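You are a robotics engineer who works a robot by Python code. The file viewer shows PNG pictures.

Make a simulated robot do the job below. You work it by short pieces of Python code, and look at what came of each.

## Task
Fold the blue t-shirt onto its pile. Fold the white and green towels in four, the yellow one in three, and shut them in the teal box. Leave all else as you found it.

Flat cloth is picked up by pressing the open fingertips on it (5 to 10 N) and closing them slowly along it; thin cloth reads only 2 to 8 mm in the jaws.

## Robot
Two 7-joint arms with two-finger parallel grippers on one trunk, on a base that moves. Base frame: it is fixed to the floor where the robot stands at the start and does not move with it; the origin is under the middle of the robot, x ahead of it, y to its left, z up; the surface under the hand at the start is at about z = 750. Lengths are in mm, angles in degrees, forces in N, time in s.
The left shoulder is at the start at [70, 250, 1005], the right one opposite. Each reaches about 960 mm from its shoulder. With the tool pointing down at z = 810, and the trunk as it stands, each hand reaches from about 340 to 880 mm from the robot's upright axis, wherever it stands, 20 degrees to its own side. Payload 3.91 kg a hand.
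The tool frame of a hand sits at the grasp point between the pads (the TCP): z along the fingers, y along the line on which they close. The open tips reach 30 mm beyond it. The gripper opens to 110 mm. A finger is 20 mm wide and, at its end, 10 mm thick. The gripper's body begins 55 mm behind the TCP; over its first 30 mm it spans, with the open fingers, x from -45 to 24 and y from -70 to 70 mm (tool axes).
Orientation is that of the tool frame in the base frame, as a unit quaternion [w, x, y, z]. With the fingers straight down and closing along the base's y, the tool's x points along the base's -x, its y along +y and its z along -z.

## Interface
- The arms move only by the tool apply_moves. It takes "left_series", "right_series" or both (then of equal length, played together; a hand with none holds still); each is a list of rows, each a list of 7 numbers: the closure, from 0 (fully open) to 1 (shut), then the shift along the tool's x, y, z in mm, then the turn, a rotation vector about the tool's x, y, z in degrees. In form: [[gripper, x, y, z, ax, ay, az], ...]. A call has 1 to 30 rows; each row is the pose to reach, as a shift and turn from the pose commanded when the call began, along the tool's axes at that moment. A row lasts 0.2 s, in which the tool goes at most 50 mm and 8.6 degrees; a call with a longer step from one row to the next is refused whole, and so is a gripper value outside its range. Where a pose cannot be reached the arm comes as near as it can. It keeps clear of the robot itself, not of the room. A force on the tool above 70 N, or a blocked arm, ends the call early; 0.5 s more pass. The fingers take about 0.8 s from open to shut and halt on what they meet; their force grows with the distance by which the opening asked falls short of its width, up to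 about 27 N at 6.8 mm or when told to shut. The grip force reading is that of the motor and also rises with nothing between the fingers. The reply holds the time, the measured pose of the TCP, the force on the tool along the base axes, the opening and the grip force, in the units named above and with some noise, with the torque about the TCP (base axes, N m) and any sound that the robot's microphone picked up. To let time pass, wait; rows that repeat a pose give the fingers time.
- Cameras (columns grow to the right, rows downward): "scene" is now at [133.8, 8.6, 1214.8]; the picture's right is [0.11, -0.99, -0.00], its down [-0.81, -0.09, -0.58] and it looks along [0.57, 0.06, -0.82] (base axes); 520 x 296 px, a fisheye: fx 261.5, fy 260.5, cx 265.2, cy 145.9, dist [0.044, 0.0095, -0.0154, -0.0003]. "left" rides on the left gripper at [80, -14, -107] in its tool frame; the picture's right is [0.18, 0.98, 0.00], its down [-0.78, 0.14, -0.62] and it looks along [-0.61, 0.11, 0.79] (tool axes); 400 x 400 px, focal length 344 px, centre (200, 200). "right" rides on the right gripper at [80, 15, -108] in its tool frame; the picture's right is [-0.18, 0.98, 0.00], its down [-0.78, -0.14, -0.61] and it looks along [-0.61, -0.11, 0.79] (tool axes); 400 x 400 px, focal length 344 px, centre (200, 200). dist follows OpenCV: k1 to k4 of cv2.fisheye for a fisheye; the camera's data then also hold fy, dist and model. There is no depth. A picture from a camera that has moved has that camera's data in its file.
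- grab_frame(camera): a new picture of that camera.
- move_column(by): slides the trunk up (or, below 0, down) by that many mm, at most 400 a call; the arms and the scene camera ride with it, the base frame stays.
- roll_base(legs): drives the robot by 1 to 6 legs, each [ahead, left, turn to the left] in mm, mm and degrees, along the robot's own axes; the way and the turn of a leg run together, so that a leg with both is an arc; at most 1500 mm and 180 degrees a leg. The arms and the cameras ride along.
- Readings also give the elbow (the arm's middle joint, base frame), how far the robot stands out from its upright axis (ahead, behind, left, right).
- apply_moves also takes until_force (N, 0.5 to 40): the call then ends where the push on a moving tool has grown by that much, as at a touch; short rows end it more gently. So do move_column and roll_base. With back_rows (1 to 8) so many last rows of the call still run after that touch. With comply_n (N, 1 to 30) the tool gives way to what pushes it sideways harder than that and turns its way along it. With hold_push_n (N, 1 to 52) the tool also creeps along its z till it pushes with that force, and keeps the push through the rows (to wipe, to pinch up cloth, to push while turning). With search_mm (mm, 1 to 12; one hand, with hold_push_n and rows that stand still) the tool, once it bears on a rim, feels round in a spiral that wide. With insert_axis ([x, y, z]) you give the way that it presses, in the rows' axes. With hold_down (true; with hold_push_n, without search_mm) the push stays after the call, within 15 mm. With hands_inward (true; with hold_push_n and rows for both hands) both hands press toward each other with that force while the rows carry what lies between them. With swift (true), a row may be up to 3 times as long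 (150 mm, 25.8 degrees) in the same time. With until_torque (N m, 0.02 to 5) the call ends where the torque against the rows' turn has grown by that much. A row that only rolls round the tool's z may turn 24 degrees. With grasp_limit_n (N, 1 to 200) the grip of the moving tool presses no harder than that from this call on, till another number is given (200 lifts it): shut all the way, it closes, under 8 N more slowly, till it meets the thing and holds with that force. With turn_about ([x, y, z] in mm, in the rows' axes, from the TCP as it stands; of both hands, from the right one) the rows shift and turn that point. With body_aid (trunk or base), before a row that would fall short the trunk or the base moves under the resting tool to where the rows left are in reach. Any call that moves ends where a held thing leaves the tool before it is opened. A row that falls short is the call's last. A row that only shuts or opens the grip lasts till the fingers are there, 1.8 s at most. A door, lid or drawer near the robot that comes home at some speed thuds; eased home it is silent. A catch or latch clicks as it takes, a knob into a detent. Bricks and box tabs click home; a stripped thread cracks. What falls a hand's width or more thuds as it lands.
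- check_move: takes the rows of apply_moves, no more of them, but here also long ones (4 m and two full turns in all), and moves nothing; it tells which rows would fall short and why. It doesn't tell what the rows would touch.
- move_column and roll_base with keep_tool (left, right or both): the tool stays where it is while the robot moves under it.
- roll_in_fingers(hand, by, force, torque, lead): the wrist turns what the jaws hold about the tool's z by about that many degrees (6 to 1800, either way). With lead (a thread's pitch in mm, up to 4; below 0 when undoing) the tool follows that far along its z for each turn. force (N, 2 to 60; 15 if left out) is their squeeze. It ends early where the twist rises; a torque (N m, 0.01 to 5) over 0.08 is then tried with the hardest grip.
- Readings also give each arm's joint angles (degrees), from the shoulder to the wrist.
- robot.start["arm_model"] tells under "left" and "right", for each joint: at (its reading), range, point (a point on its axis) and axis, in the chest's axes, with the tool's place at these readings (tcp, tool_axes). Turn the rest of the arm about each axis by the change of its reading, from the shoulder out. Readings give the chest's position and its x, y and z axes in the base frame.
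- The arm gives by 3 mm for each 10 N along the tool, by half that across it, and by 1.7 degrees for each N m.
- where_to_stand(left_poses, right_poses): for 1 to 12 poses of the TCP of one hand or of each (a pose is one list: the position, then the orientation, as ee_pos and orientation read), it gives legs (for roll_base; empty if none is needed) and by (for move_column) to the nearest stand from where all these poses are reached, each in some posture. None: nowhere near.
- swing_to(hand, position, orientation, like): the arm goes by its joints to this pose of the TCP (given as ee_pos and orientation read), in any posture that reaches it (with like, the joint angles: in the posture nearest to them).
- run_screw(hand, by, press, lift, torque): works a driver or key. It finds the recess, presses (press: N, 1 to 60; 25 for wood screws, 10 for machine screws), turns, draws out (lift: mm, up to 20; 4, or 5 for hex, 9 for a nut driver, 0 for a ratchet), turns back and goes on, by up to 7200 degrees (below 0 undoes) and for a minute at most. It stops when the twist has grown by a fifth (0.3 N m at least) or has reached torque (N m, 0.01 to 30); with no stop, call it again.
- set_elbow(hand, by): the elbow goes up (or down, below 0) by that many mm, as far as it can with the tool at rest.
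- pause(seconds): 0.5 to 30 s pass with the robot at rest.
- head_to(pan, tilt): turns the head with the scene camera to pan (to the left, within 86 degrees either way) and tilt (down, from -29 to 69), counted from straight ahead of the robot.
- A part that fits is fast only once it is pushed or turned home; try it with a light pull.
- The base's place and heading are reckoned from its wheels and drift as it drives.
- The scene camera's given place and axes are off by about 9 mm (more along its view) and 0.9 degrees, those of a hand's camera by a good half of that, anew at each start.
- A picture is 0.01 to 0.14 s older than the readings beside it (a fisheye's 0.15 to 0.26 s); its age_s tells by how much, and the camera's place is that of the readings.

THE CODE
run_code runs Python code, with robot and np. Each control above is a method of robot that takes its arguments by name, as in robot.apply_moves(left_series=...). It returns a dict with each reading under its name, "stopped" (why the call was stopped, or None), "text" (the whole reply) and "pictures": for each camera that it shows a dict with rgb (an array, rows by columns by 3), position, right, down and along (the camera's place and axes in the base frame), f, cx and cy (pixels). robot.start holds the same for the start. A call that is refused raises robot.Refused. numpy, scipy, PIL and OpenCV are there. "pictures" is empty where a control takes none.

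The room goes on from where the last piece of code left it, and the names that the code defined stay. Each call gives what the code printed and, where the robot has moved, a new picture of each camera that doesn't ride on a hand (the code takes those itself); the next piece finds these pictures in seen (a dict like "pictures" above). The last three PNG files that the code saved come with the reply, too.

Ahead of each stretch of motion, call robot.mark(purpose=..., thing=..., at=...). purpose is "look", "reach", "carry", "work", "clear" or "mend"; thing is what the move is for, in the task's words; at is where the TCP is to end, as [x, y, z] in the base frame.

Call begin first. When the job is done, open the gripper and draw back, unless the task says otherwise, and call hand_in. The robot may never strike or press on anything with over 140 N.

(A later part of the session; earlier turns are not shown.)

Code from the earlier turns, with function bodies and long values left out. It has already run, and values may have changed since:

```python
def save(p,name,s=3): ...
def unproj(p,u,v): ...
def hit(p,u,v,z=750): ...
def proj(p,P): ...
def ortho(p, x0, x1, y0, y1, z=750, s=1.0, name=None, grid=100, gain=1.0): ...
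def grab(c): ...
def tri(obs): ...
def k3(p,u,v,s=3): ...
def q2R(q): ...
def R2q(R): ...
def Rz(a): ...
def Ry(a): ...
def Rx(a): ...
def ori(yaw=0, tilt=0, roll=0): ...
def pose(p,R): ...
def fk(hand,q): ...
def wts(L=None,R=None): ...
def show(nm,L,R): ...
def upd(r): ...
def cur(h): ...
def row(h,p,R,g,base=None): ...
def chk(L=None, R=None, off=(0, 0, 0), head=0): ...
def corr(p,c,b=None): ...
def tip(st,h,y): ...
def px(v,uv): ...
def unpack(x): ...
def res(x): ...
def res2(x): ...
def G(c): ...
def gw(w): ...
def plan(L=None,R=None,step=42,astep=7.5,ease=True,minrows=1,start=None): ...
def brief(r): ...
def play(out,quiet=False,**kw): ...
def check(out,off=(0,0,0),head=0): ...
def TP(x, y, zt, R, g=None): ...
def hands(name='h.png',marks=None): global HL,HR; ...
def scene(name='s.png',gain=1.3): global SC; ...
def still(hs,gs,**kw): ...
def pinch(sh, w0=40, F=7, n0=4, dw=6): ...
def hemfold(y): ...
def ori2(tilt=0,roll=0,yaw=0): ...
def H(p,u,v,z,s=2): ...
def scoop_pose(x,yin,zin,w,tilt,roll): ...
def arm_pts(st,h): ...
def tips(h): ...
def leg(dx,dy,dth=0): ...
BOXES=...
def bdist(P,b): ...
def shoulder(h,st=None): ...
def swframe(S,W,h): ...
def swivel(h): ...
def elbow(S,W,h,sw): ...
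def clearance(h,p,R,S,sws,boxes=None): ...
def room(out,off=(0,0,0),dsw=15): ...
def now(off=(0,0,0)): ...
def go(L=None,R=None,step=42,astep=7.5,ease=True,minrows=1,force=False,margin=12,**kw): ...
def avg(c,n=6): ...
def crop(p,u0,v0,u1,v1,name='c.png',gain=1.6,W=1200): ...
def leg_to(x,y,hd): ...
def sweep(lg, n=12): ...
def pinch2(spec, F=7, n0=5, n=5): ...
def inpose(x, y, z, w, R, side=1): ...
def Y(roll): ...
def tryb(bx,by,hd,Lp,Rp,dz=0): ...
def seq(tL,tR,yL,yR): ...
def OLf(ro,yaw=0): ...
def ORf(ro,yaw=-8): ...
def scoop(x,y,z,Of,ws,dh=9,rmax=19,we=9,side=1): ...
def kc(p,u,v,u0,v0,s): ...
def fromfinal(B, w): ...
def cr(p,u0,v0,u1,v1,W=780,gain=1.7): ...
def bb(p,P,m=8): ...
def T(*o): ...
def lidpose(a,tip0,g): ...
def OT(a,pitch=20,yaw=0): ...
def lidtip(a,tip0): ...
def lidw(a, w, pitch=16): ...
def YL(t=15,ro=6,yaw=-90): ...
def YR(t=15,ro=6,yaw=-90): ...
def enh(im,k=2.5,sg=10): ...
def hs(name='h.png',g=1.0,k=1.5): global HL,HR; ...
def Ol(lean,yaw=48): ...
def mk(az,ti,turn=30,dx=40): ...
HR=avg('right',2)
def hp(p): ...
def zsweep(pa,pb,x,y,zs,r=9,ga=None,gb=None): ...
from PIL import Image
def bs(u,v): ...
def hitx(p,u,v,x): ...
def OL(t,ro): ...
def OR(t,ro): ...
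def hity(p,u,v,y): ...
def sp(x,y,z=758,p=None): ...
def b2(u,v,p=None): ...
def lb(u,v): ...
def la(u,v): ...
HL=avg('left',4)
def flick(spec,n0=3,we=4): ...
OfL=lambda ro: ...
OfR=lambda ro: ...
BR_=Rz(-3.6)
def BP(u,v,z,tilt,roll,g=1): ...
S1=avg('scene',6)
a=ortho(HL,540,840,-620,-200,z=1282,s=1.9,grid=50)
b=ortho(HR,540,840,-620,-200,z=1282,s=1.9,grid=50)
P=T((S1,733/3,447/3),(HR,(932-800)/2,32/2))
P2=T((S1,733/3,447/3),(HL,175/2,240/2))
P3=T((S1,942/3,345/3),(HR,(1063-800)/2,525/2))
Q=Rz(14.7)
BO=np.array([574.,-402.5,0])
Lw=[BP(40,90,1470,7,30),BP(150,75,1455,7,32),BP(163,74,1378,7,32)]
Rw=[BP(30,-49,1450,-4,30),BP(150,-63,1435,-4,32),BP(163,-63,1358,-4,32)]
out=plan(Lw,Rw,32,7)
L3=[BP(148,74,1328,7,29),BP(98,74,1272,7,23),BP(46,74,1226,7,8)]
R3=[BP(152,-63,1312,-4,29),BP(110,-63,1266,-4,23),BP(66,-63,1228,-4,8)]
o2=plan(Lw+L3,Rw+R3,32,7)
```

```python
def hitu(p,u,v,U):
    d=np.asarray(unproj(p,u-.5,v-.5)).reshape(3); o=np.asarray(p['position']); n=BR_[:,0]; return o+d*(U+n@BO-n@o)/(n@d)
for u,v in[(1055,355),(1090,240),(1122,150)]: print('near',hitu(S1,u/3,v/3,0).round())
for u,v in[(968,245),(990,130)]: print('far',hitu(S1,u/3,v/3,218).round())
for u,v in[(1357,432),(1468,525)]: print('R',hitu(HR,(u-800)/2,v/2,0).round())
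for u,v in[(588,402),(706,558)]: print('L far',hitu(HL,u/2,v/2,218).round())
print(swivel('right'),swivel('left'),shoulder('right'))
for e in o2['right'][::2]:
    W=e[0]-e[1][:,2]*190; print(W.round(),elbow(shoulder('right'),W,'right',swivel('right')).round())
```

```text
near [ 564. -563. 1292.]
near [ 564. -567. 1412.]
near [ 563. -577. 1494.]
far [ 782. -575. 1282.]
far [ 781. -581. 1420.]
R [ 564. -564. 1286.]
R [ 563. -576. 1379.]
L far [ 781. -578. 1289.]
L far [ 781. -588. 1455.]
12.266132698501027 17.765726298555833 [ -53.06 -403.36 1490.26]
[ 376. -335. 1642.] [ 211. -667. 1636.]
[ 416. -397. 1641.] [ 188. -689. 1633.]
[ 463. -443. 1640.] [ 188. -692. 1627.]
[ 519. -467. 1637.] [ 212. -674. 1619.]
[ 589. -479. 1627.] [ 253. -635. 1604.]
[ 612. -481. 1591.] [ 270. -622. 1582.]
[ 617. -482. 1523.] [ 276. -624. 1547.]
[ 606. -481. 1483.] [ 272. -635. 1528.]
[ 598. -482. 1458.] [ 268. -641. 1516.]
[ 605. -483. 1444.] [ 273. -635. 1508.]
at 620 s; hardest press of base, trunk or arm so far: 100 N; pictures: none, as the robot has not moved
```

```python
BOXES.pop('lid',None)
for i,(z0,z1) in enumerate([(1270,1360),(1360,1440),(1440,1520),(1520,1612)]):
    yl_=-562-0.06*max(0,z0-1283); BOXES['lid%d'%i]=((560,-630,z0),(800,yl_,z1))
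BOXES['box']=((564,-575,1185),(806,-243,1285))
def mk(tl,tr,vl=74,vr=-63):
    L=[BP(40,90,1470,7,30),BP(150,vl+1,1455,tl,32),BP(163,vl,1378,tl,32),BP(148,vl,1328,tl,29),BP(98,vl,1272,tl,23),BP(46,vl,1226,tl,8)]
    R=[BP(30,-49,1450,-4,30),BP(150,vr,1435,tr,32),BP(163,vr,1358,tr,32),BP(152,vr,1312,tr,29),BP(110,vr,1266,tr,23),BP(66,vr,1228,tr,8)]
    return L,R
for tl,tr in[(7,-4),(11,0),(13,2)]:
    L,R=mk(tl,tr); o2=plan(L,R,32,7)
    print(tl,tr,check(o2)[:80],room(o2)['left'],[ (sw,min(clearance('right',e[0],e[1],shoulder('right'),(sw,)) for e in o2['right'])) for sw in(0,12,30,45,60)])
```

```text
7 -4 every row is in reach (20, 'hand/box', 17) [(0, (2, 'fore/lid1')), (12, (4, 'fore/lid1')), (30, (10, 'fore/lid2')), (45, (16, 'fore/lid2')), (60, (17, 'hand/lid0'))]
11 0 every row is in reach (18, 'hand/box', 17) [(0, (14, 'fore/lid2')), (12, (15, 'fore/lid2')), (30, (19, 'hand/box')), (45, (19, 'hand/box')), (60, (19, 'hand/box'))]
13 2 every row is in reach (17, 'hand/box', 17) [(0, (18, 'fore/lid2')), (12, (18, 'hand/box')), (30, (18, 'hand/box')), (45, (18, 'hand/box')), (60, (18, 'hand/box'))]
at 620 s; hardest press of base, trunk or arm so far: 100 N; pictures: scene
```

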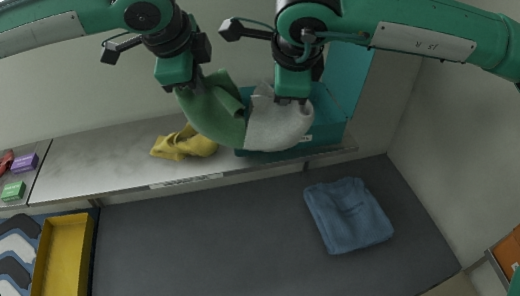

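```python
L,R=mk(12,1,77,-60)
o2=plan(L,R,32,7); print(check(o2),room(o2))
robot.mark(purpose='carry',thing='green and white towels',at=[726,-331,1402])
r=go(L[:3],R[:3],step=32)
print(now())
hs(); S1=avg('scene',6)
Image.fromarray(enh(cr(S1,170,30,380,170,1500,1.6),1.5)).save('b.png')
```

```text
every row is in reach {'left': (17, 'hand/box', 18), 'right': (18, 'fore/lid2', 12)}
t=623.4 stop=None
 left p=[726.9, -327.9, 1400.9] F=[-1.4, -0.2, -1.0] w=8.6 gf=27.2 q=[106, 12, -107, 68, 82, -61, -15] elb=[459, 47, 1594]
 right p=[718.7, -469.6, 1382.2] F=[0.1, 0.4, -0.1] w=8.4 gf=26.2 q=[98, 21, -96, 65, -101, 64, -53] elb=[277, -619, 1543]
 chest [-50.4, -144.3, 1489.9] base [-55.3, -139.4, -14.6]
 left joints allow a turn about the tool's z of: [150.0, -190.0] | right joints allow a turn about the tool's z of: [230.0, -110.0] | hardest press of base, trunk or arm so far: 100 N | stops so far: 1
{'left': (79, 'hand/wall'), 'right': (24, 'fore/lid2')}
at 627 s; hardest press of base, trunk or arm so far: 100 N; pictures: scene, h.png, b.png
```

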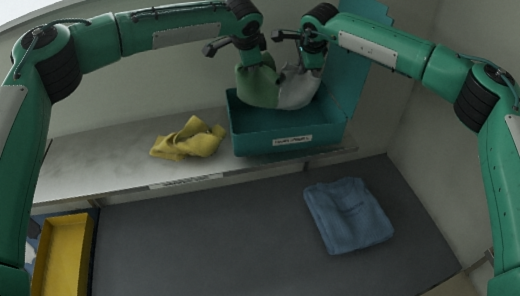

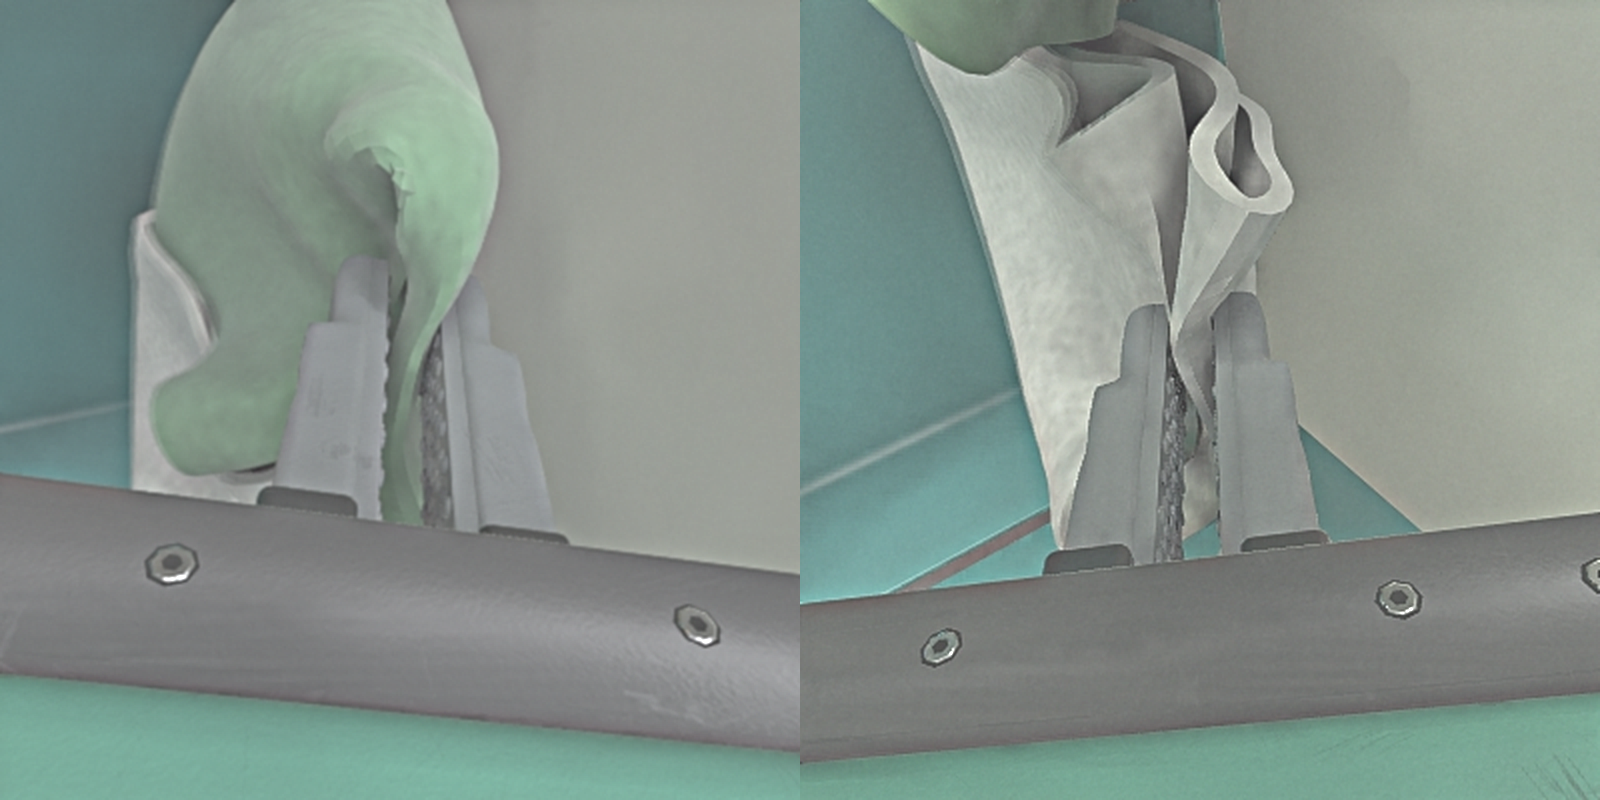

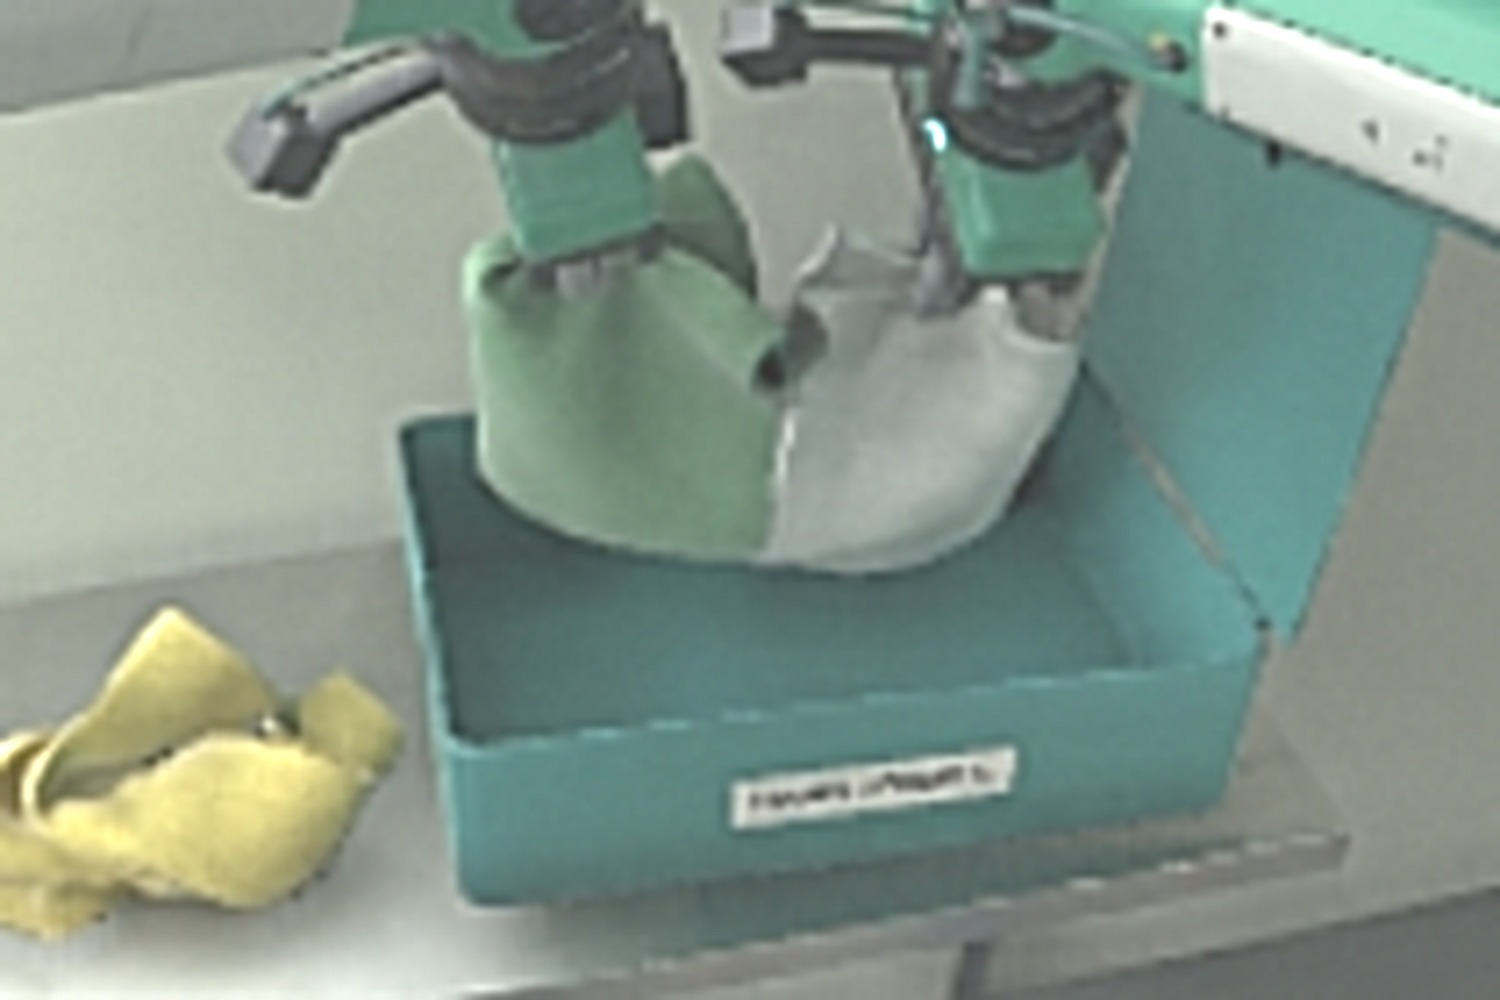

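```python
k4=1500/210
def uvz(p): return (BR_.T@(p-BO)).round()
for nm,(u,v),U in[('gL',(478,450),175),('gLtop',(465,275),165),('wR',(1082,335),150),('wRlow',(1005,515),175),('link',(765,555),150),('FL',(455,742),0),('FR',(1255,650),0),('BL',(402,428),216)]:
    print(nm,uvz(hitu(S1,170+u/k4,30+v/k4,U)))
print(uvz(tips('left')),uvz(tips('right')))
```

```text
gL [ 175.  130. 1293.]
gLtop [ 165.  131. 1380.]
wR [ 150. -122. 1339.]
wRlow [ 175. -109. 1231.]
link [ 150.   11. 1240.]
FL [  -0.  158. 1285.]
FR [  -0. -145. 1284.]
BL [ 216.  159. 1283.]
[ 163.   79. 1377.] [ 164.  -58. 1358.]
at 627 s; hardest press of base, trunk or arm so far: 100 N; pictures: none, as the robot has not moved
```

```python
robot.mark(purpose='carry',thing='green and white towels',at=[622,-325,1262])
L5=[BP(140,77,1326,12,29),BP(96,77,1272,12,23),BP(56,77,1236,11,12)]
R5=[BP(144,-60,1310,1,29),BP(107,-60,1265,1,23),BP(74,-60,1235,0,12)]
o2=plan(L5,R5,18,7); print(check(o2),room(o2))
r=go(L5,R5,step=18)
print(now())
hs(); S1=avg('scene',6)
Image.fromarray(enh(cr(S1,200,50,370,170,1500,1.6),1.5)).save('b.png')
```

```text
every row is in reach {'left': (18, 'hand/box', 9), 'right': (18, 'hand/box', 10)}
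t=630.0 stop=None
 left p=[628.5, -324.2, 1264.5] F=[-1.1, -0.3, 0.1] w=8.6 gf=26.5 q=[97, 14, -107, 77, 91, -63, -14] elb=[472, 60, 1531]
 right p=[638.0, -467.9, 1263.2] F=[0.0, 0.6, 0.2] w=8.2 gf=25.9 q=[91, 24, -98, 71, -94, 73, -54] elb=[268, -638, 1497]
 chest [-50.9, -144.1, 1490.3] base [-55.3, -139.4, -14.7]
 left joints allow a turn about the tool's z of: [150.0, -190.0] | right joints allow a turn about the tool's z of: [230.0, -110.0] | hardest press of base, trunk or arm so far: 100 N | stops so far: 1
{'left': (20, 'hand/box'), 'right': (18, 'hand/box')}
at 630 s; hardest press of base, trunk or arm so far: 100 N; pictures: scene, h.png, b.png
```

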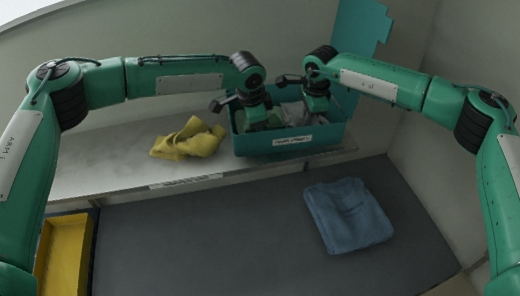

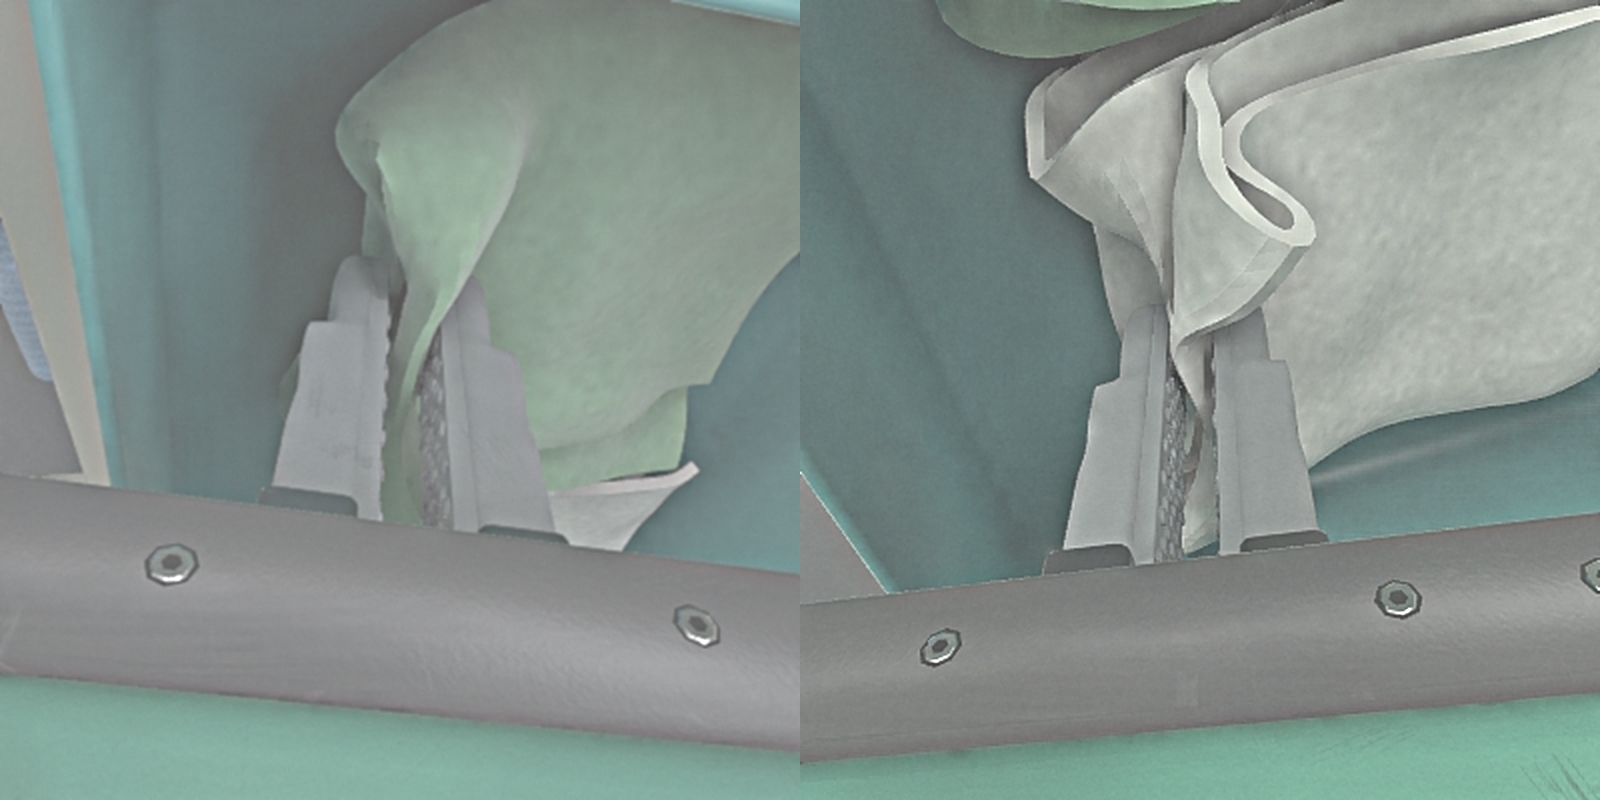

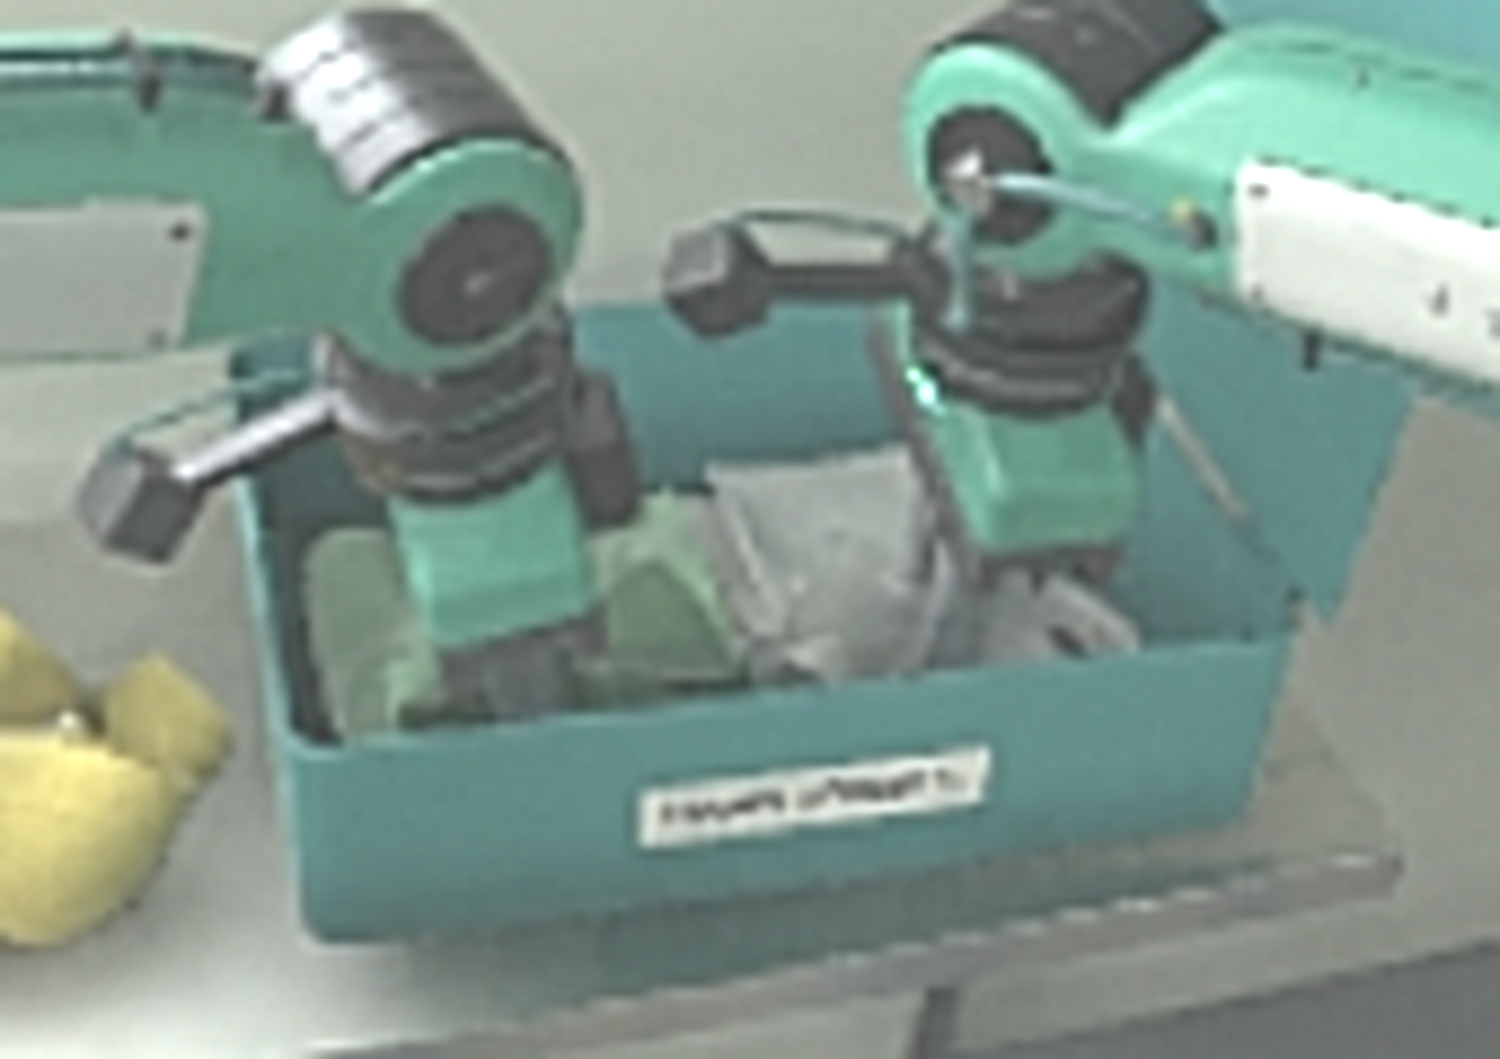

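```python
L6=[BP(56,77,1225,9,8)]; R6=[BP(73,-60,1224,0,8)]
L7=[BP(52,77,1225,8,6,gw(26)),BP(40,77,1224,6,2,gw(26)),BP(44,77,1262,7,4,gw(30)),BP(40,82,1330,10,14,gw(30))]
R7=[BP(68,-60,1224,0,6,gw(26)),BP(42,-58,1223,0,2,gw(26)),BP(46,-58,1262,0,4,gw(30)),BP(40,-52,1330,1,14,gw(30))]
o2=plan(L6+L7,R6+R7,12,6); print(check(o2),room(o2))
r=go(L6,R6,step=8,margin=5,quiet=True)
robot.mark(purpose='clear',thing='green and white towels',at=[612,-318,1358])
r=go(L7[:2],R7[:2],step=9,margin=5)
r=go(L7[2:],R7[2:],step=26,margin=5)
hs(); S1=avg('scene',6)
Image.fromarray(enh(cr(S1,200,50,370,170,1500,1.6),1.5)).save('b.png')
```

```text
every row is in reach {'left': (15, 'hand/box', 0), 'right': (13, 'fore/lid1', 1)}
t=633.7 stop=None
 left p=[618.9, -325.5, 1252.7] F=[-0.6, -0.1, -0.2] w=26.4 gf=0.0 q=[95, 11, -106, 69, 100, -72, -22] elb=[471, 34, 1519]
 right p=[610.9, -462.8, 1252.8] F=[0.4, 0.4, 0.6] w=26.4 gf=0.3 q=[91, 23, -99, 69, -87, 80, -55] elb=[272, -632, 1497]
 chest [-50.7, -144.1, 1491.5] base [-55.3, -139.4, -14.7]
 left joints allow a turn about the tool's z of: [150.0, -200.0] | right joints allow a turn about the tool's z of: [230.0, -110.0] | hardest press of base, trunk or arm so far: 100 N | stops so far: 1
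t=635.5 stop=None
 left p=[612.7, -318.1, 1357.8] F=[-1.1, -0.2, -0.7] w=29.3 gf=0.1 q=[105, 16, -104, 81, 94, -70, -12] elb=[463, 73, 1585]
 right p=[603.2, -455.3, 1358.0] F=[0.2, 0.6, 0.4] w=29.3 gf=0.2 q=[100, 28, -97, 82, -92, 79, -47] elb=[247, -658, 1549]
 chest [-51.0, -144.2, 1489.4] base [-55.3, -139.3, -14.7]
 left joints allow a turn about the tool's z of: [150.0, -200.0] | right joints allow a turn about the tool's z of: [220.0, -120.0] | hardest press of base, trunk or arm so far: 100 N | stops so far: 1
at 635 s; hardest press of base, trunk or arm so far: 100 N; pictures: scene, h.png, b.png
```

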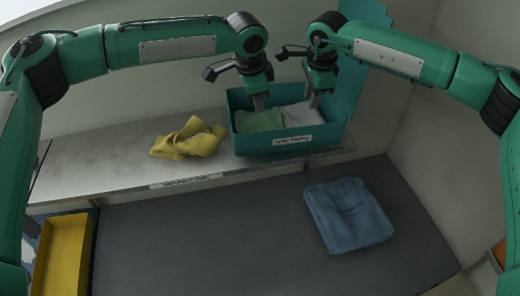

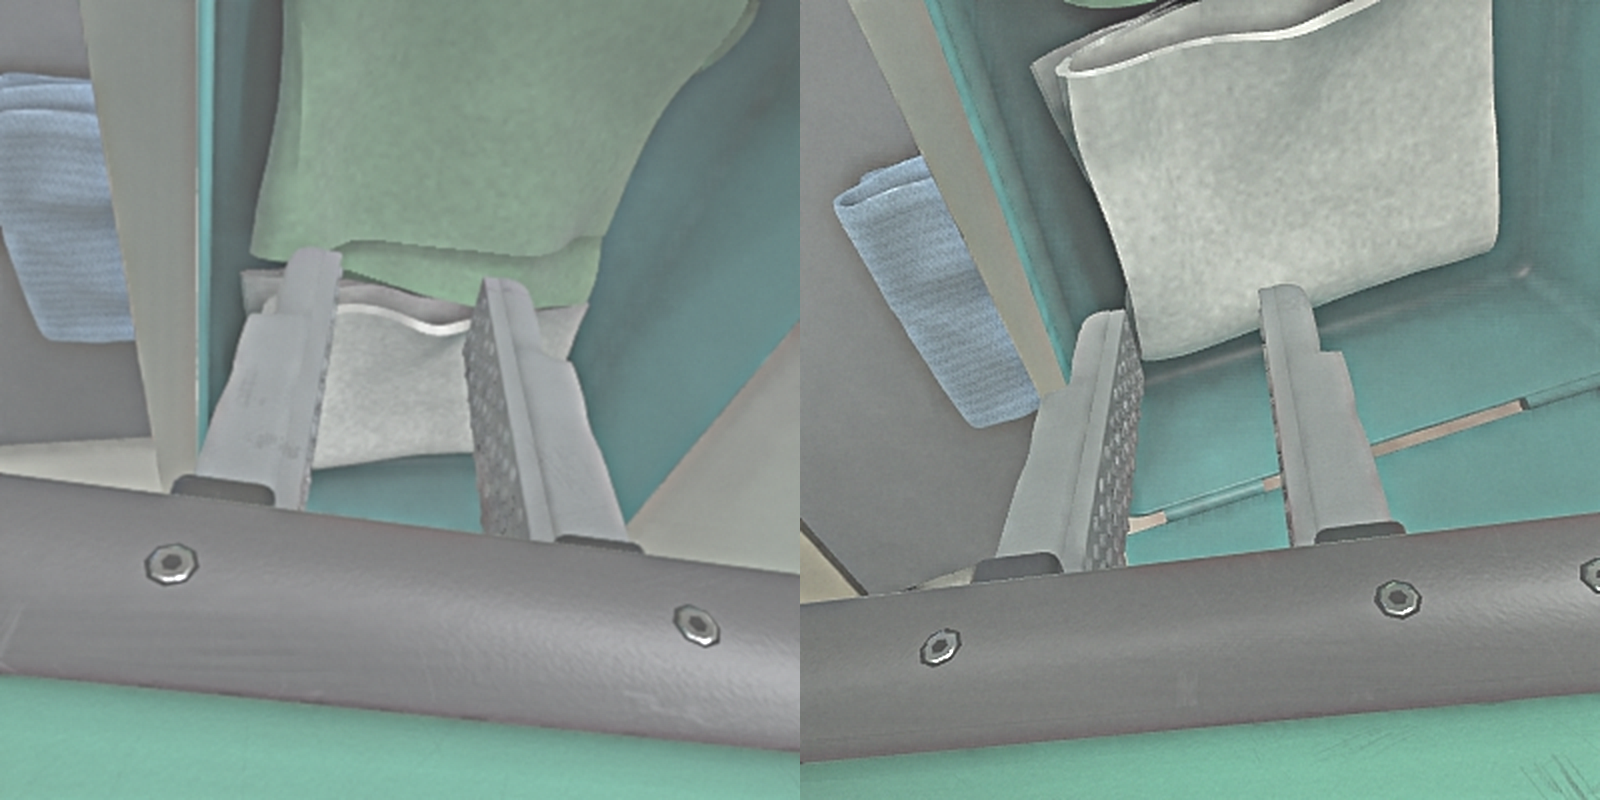

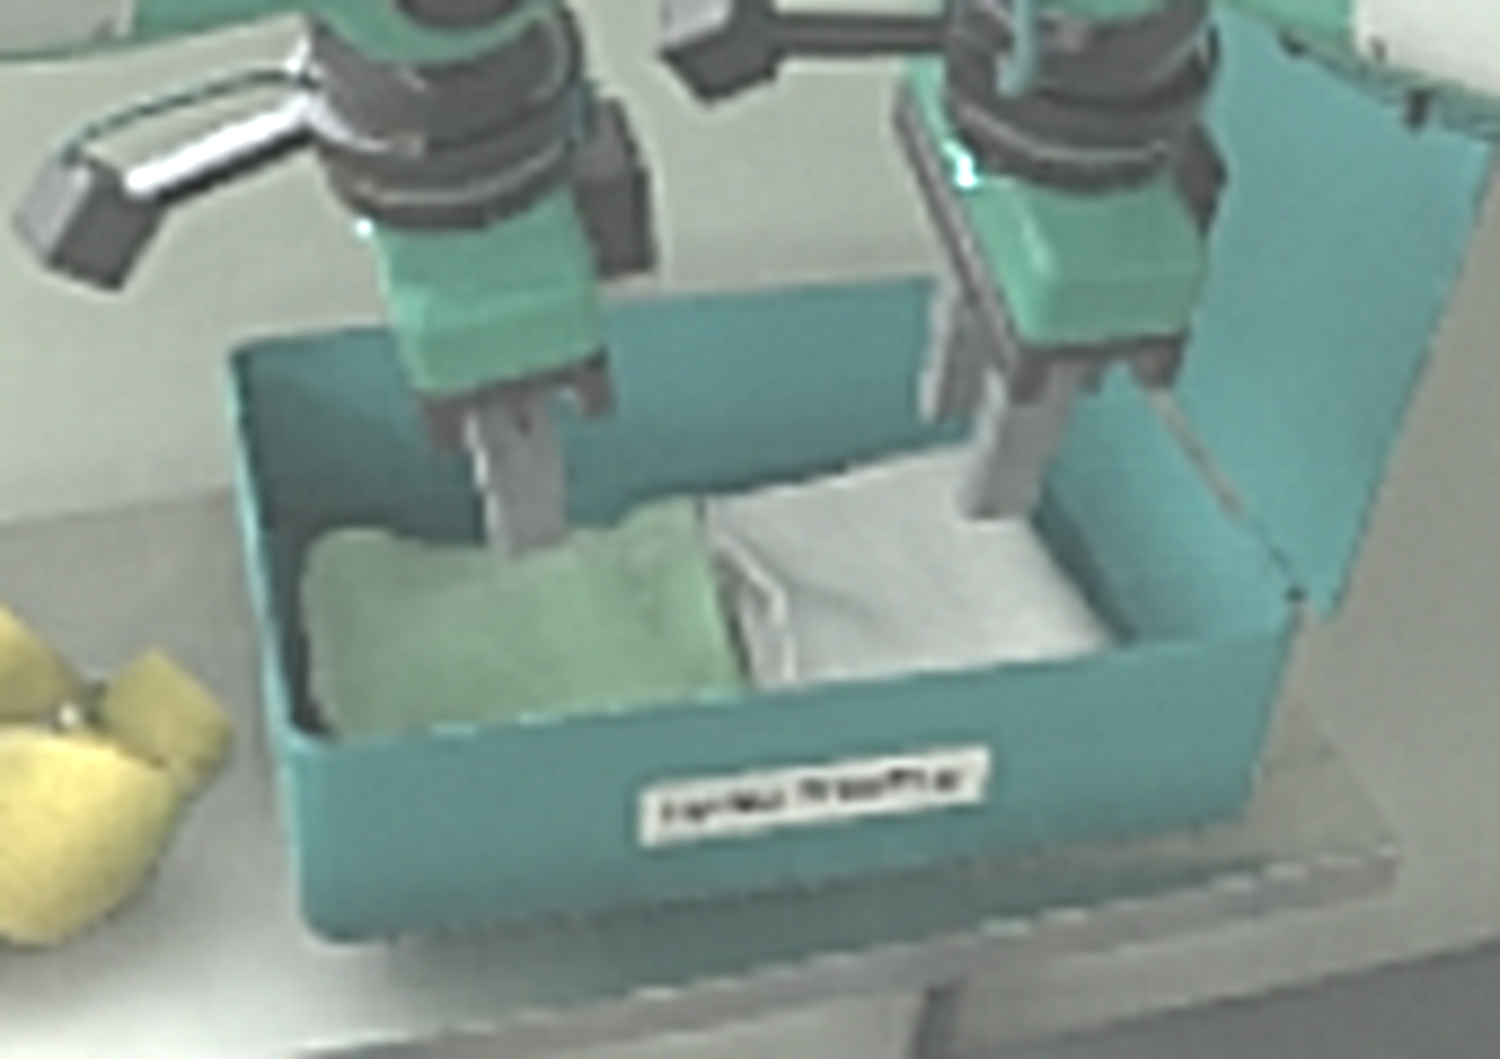

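```python
HL=avg('left',5); HR=avg('right',5)
a=ortho(HL,550,820,-600,-230,z=1222,s=2.1,grid=50); b=ortho(HR,550,820,-600,-230,z=1222,s=2.1,grid=50)
Image.fromarray(np.hstack([a,b])).save('a.png')
SY=avg('scene',10)
Image.fromarray(enh(cr(SY,140,105,240,175,1500,1.35),2)).save('b.png')
ortho(SY,560,860,-290,60,z=1205,s=4,grid=50,gain=1.3,name='o.png')
```

```text
at 635 s; hardest press of base, trunk or arm so far: 100 N; pictures: a.png, b.png, o.png
```

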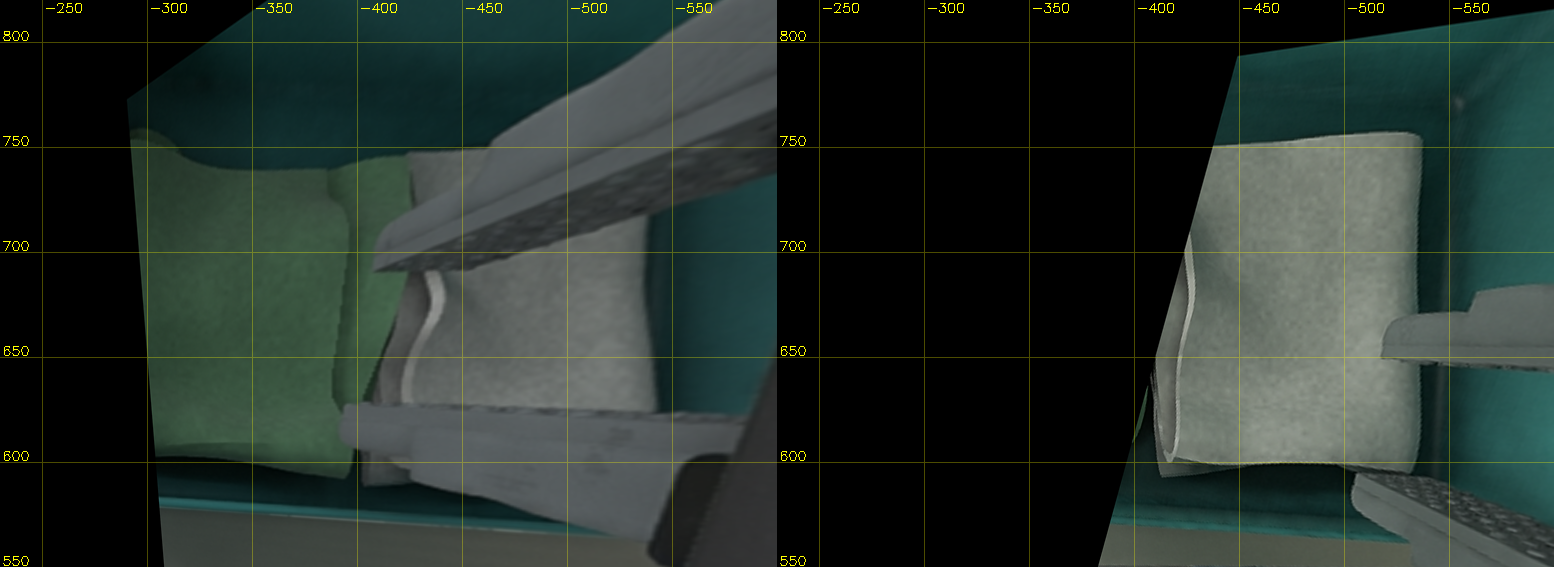

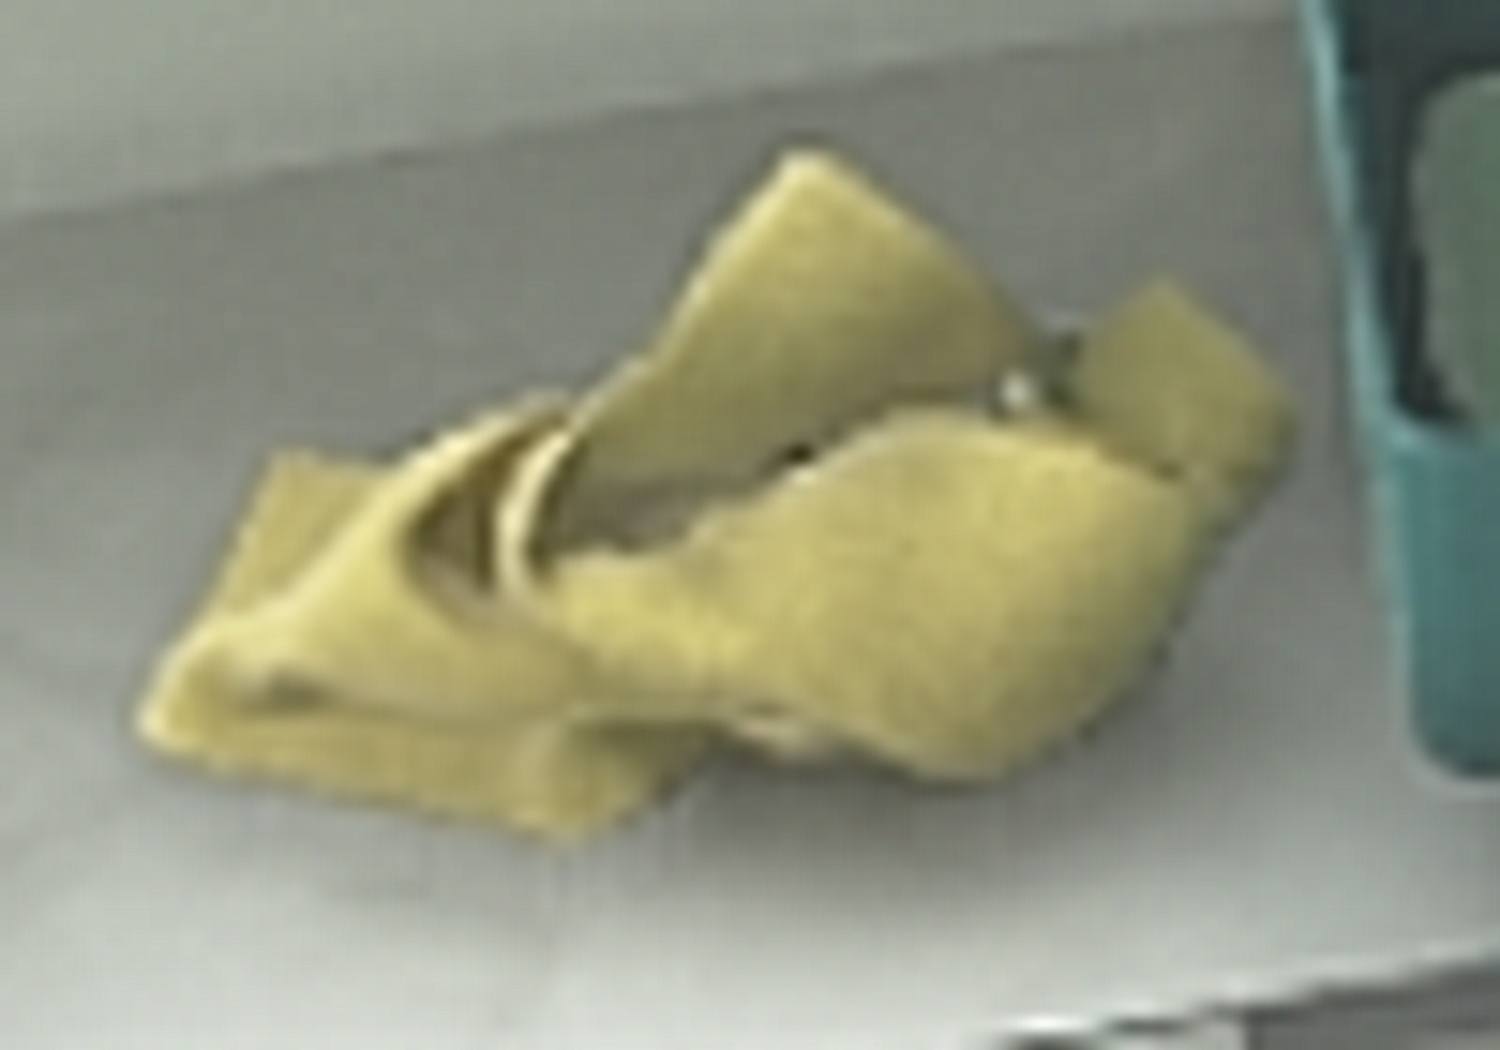

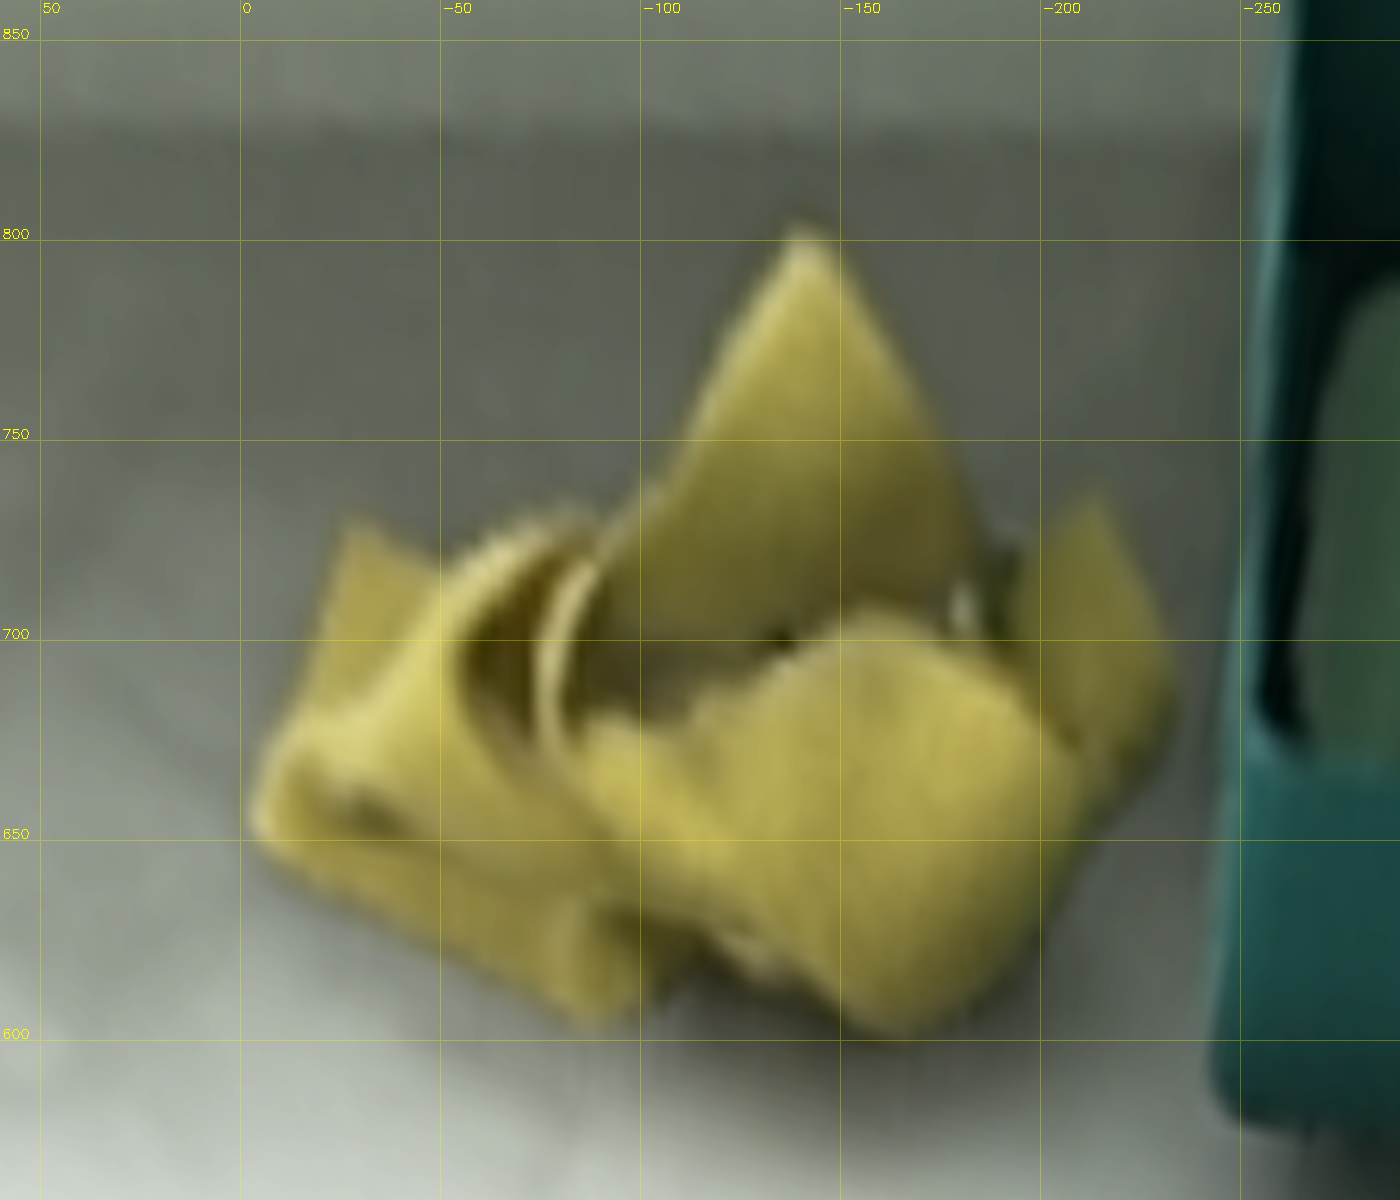

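```python
robot.mark(purpose='reach',thing='yellow towel',at=[690,-60,1365])
Lw=[TP(640,-200,1350,ori(-92,6,10),gw(36)),TP(700,-85,1345,ori(-90,0,8),gw(40))]
Rw=[TP(610,-400,1365,ori(-60,6,10),gw(36)),TP(690,-290,1350,ori(20,14,8),gw(40))]
o2=plan(Lw,Rw,35,8); print(check(o2),room(o2))
r=go(Lw,Rw,step=35,astep=8)
HL=avg('left',6); HR=avg('right',6)
Image.fromarray(np.hstack([enh(cr(HL,0,0,400,300,1000,1.0),2),enh(cr(HR,0,0,400,300,1000,1.0),2)])).save('h.png')
```

```text
every row is in reach {'left': (80, 'hand/wall', 15), 'right': (52, 'fore/lid2', 0)}
t=639.8 stop=None
 left p=[695.4, -85.2, 1373.0] F=[-1.1, -0.1, -0.4] w=39.4 gf=0.1 q=[108, 36, -108, 80, 98, -81, -33] elb=[440, 212, 1587]
 right p=[684.9, -295.7, 1377.2] F=[0.1, 0.6, 0.6] w=39.4 gf=0.1 q=[95, 6, -87, 54, -84, 80, -167] elb=[325, -522, 1527]
 chest [-50.5, -142.4, 1489.8] base [-55.3, -139.3, -14.6]
 left joints allow a turn about the tool's z of: [130.0, -210.0] | right joints allow a turn about the tool's z of: [340.0, 0.0] | hardest press of base, trunk or arm so far: 100 N | stops so far: 1
at 640 s; hardest press of base, trunk or arm so far: 100 N; pictures: scene, h.png
```

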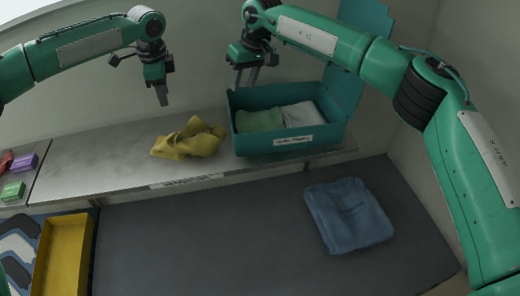

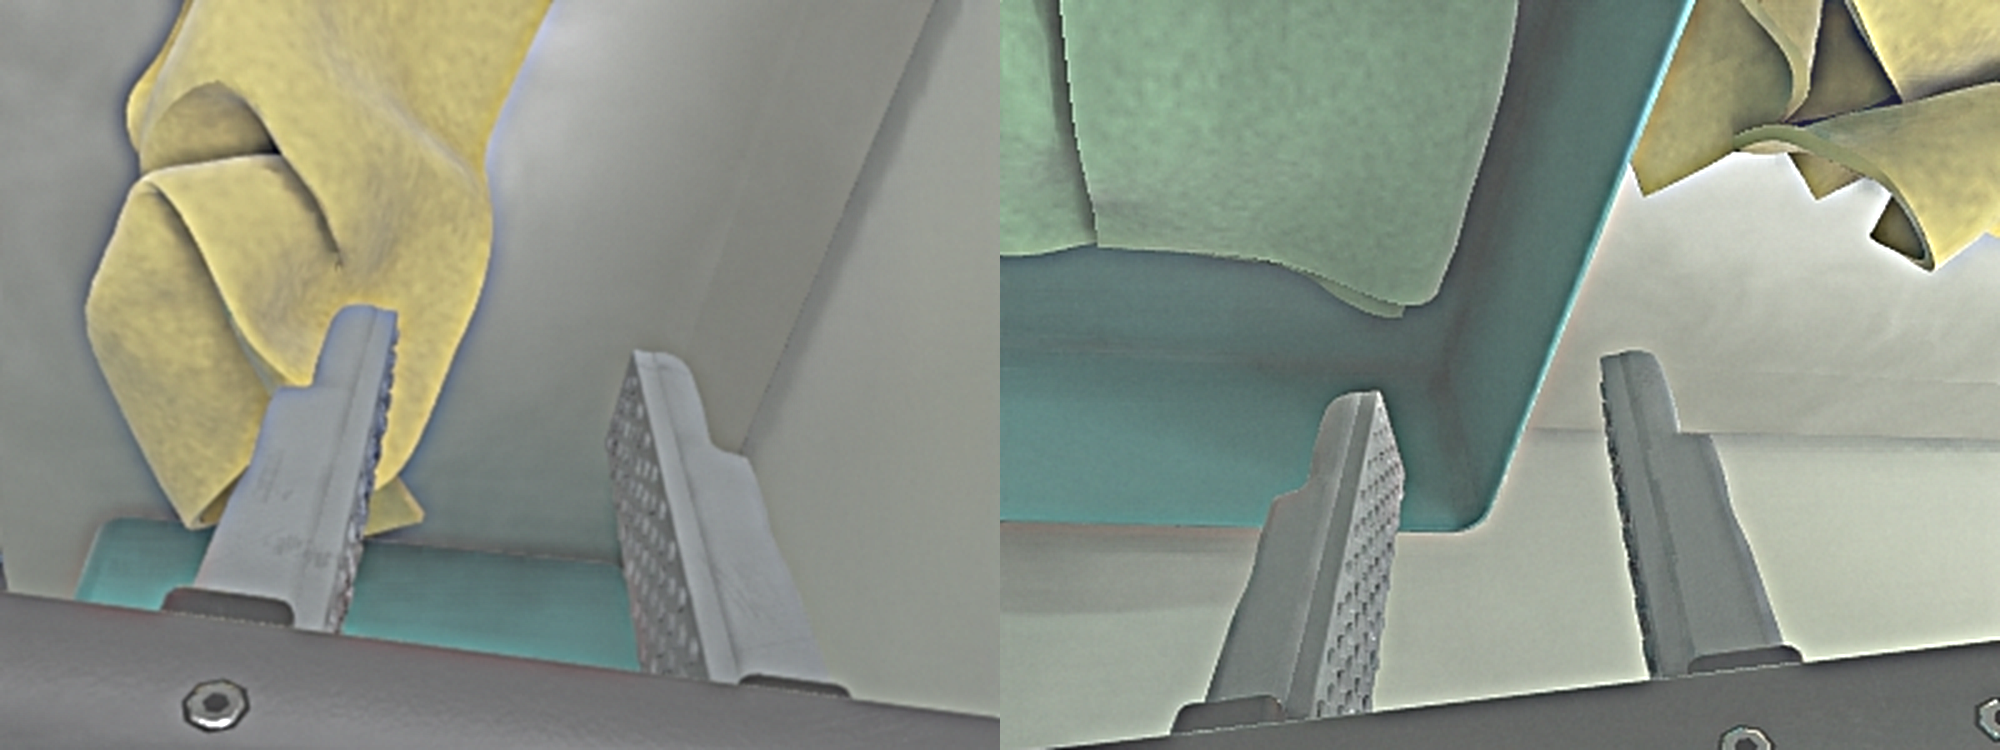

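```python
Ya=(HL,HR)
Image.fromarray(enh(cr(HR,230,0,400,125,1600,1.0),2)).save('a.png')
Image.fromarray(enh(cr(HL,20,0,240,230,1200,1.0),2)).save('b.png')
for nm,(u,v) in dict(C=(1645,195),E=(1817,198),F=(1870,237),B=(1932,270)).items():
    print(nm,[hit(HR,(u-1000)/2.5-.5,v/2.5-.5,z).round() for z in(1198,1220,1250)])
print('C',T((HR,645/2.5,195/2.5),(HL,423/2.5,522/2.5)),T((HR,645/2.5,195/2.5),(SY,140+1165/15,105+280/15)))
print('B',T((HR,932/2.5,270/2.5),(SY,140+810/15,105+152/15)))
```

```text
C [array([ 725., -202., 1198.]), array([ 714., -213., 1220.]), array([ 697., -228., 1250.])]
E [array([ 720., -135., 1198.]), array([ 708., -151., 1220.]), array([ 693., -174., 1250.])]
F [array([ 733., -103., 1198.]), array([ 721., -123., 1220.]), array([ 704., -149., 1250.])]
B [array([ 745.,  -66., 1198.]), array([ 732.,  -88., 1220.]), array([ 713., -119., 1250.])]
C (array([ 708.3, -217.7, 1229.8]), [0.1, 0.1]) (array([ 712.5, -213.7, 1222.7]), [0.5, 0.5])
B (array([ 693.7, -150.7, 1281.8]), [0.1, 0.1])
at 640 s; hardest press of base, trunk or arm so far: 100 N; pictures: a.png, b.png
```

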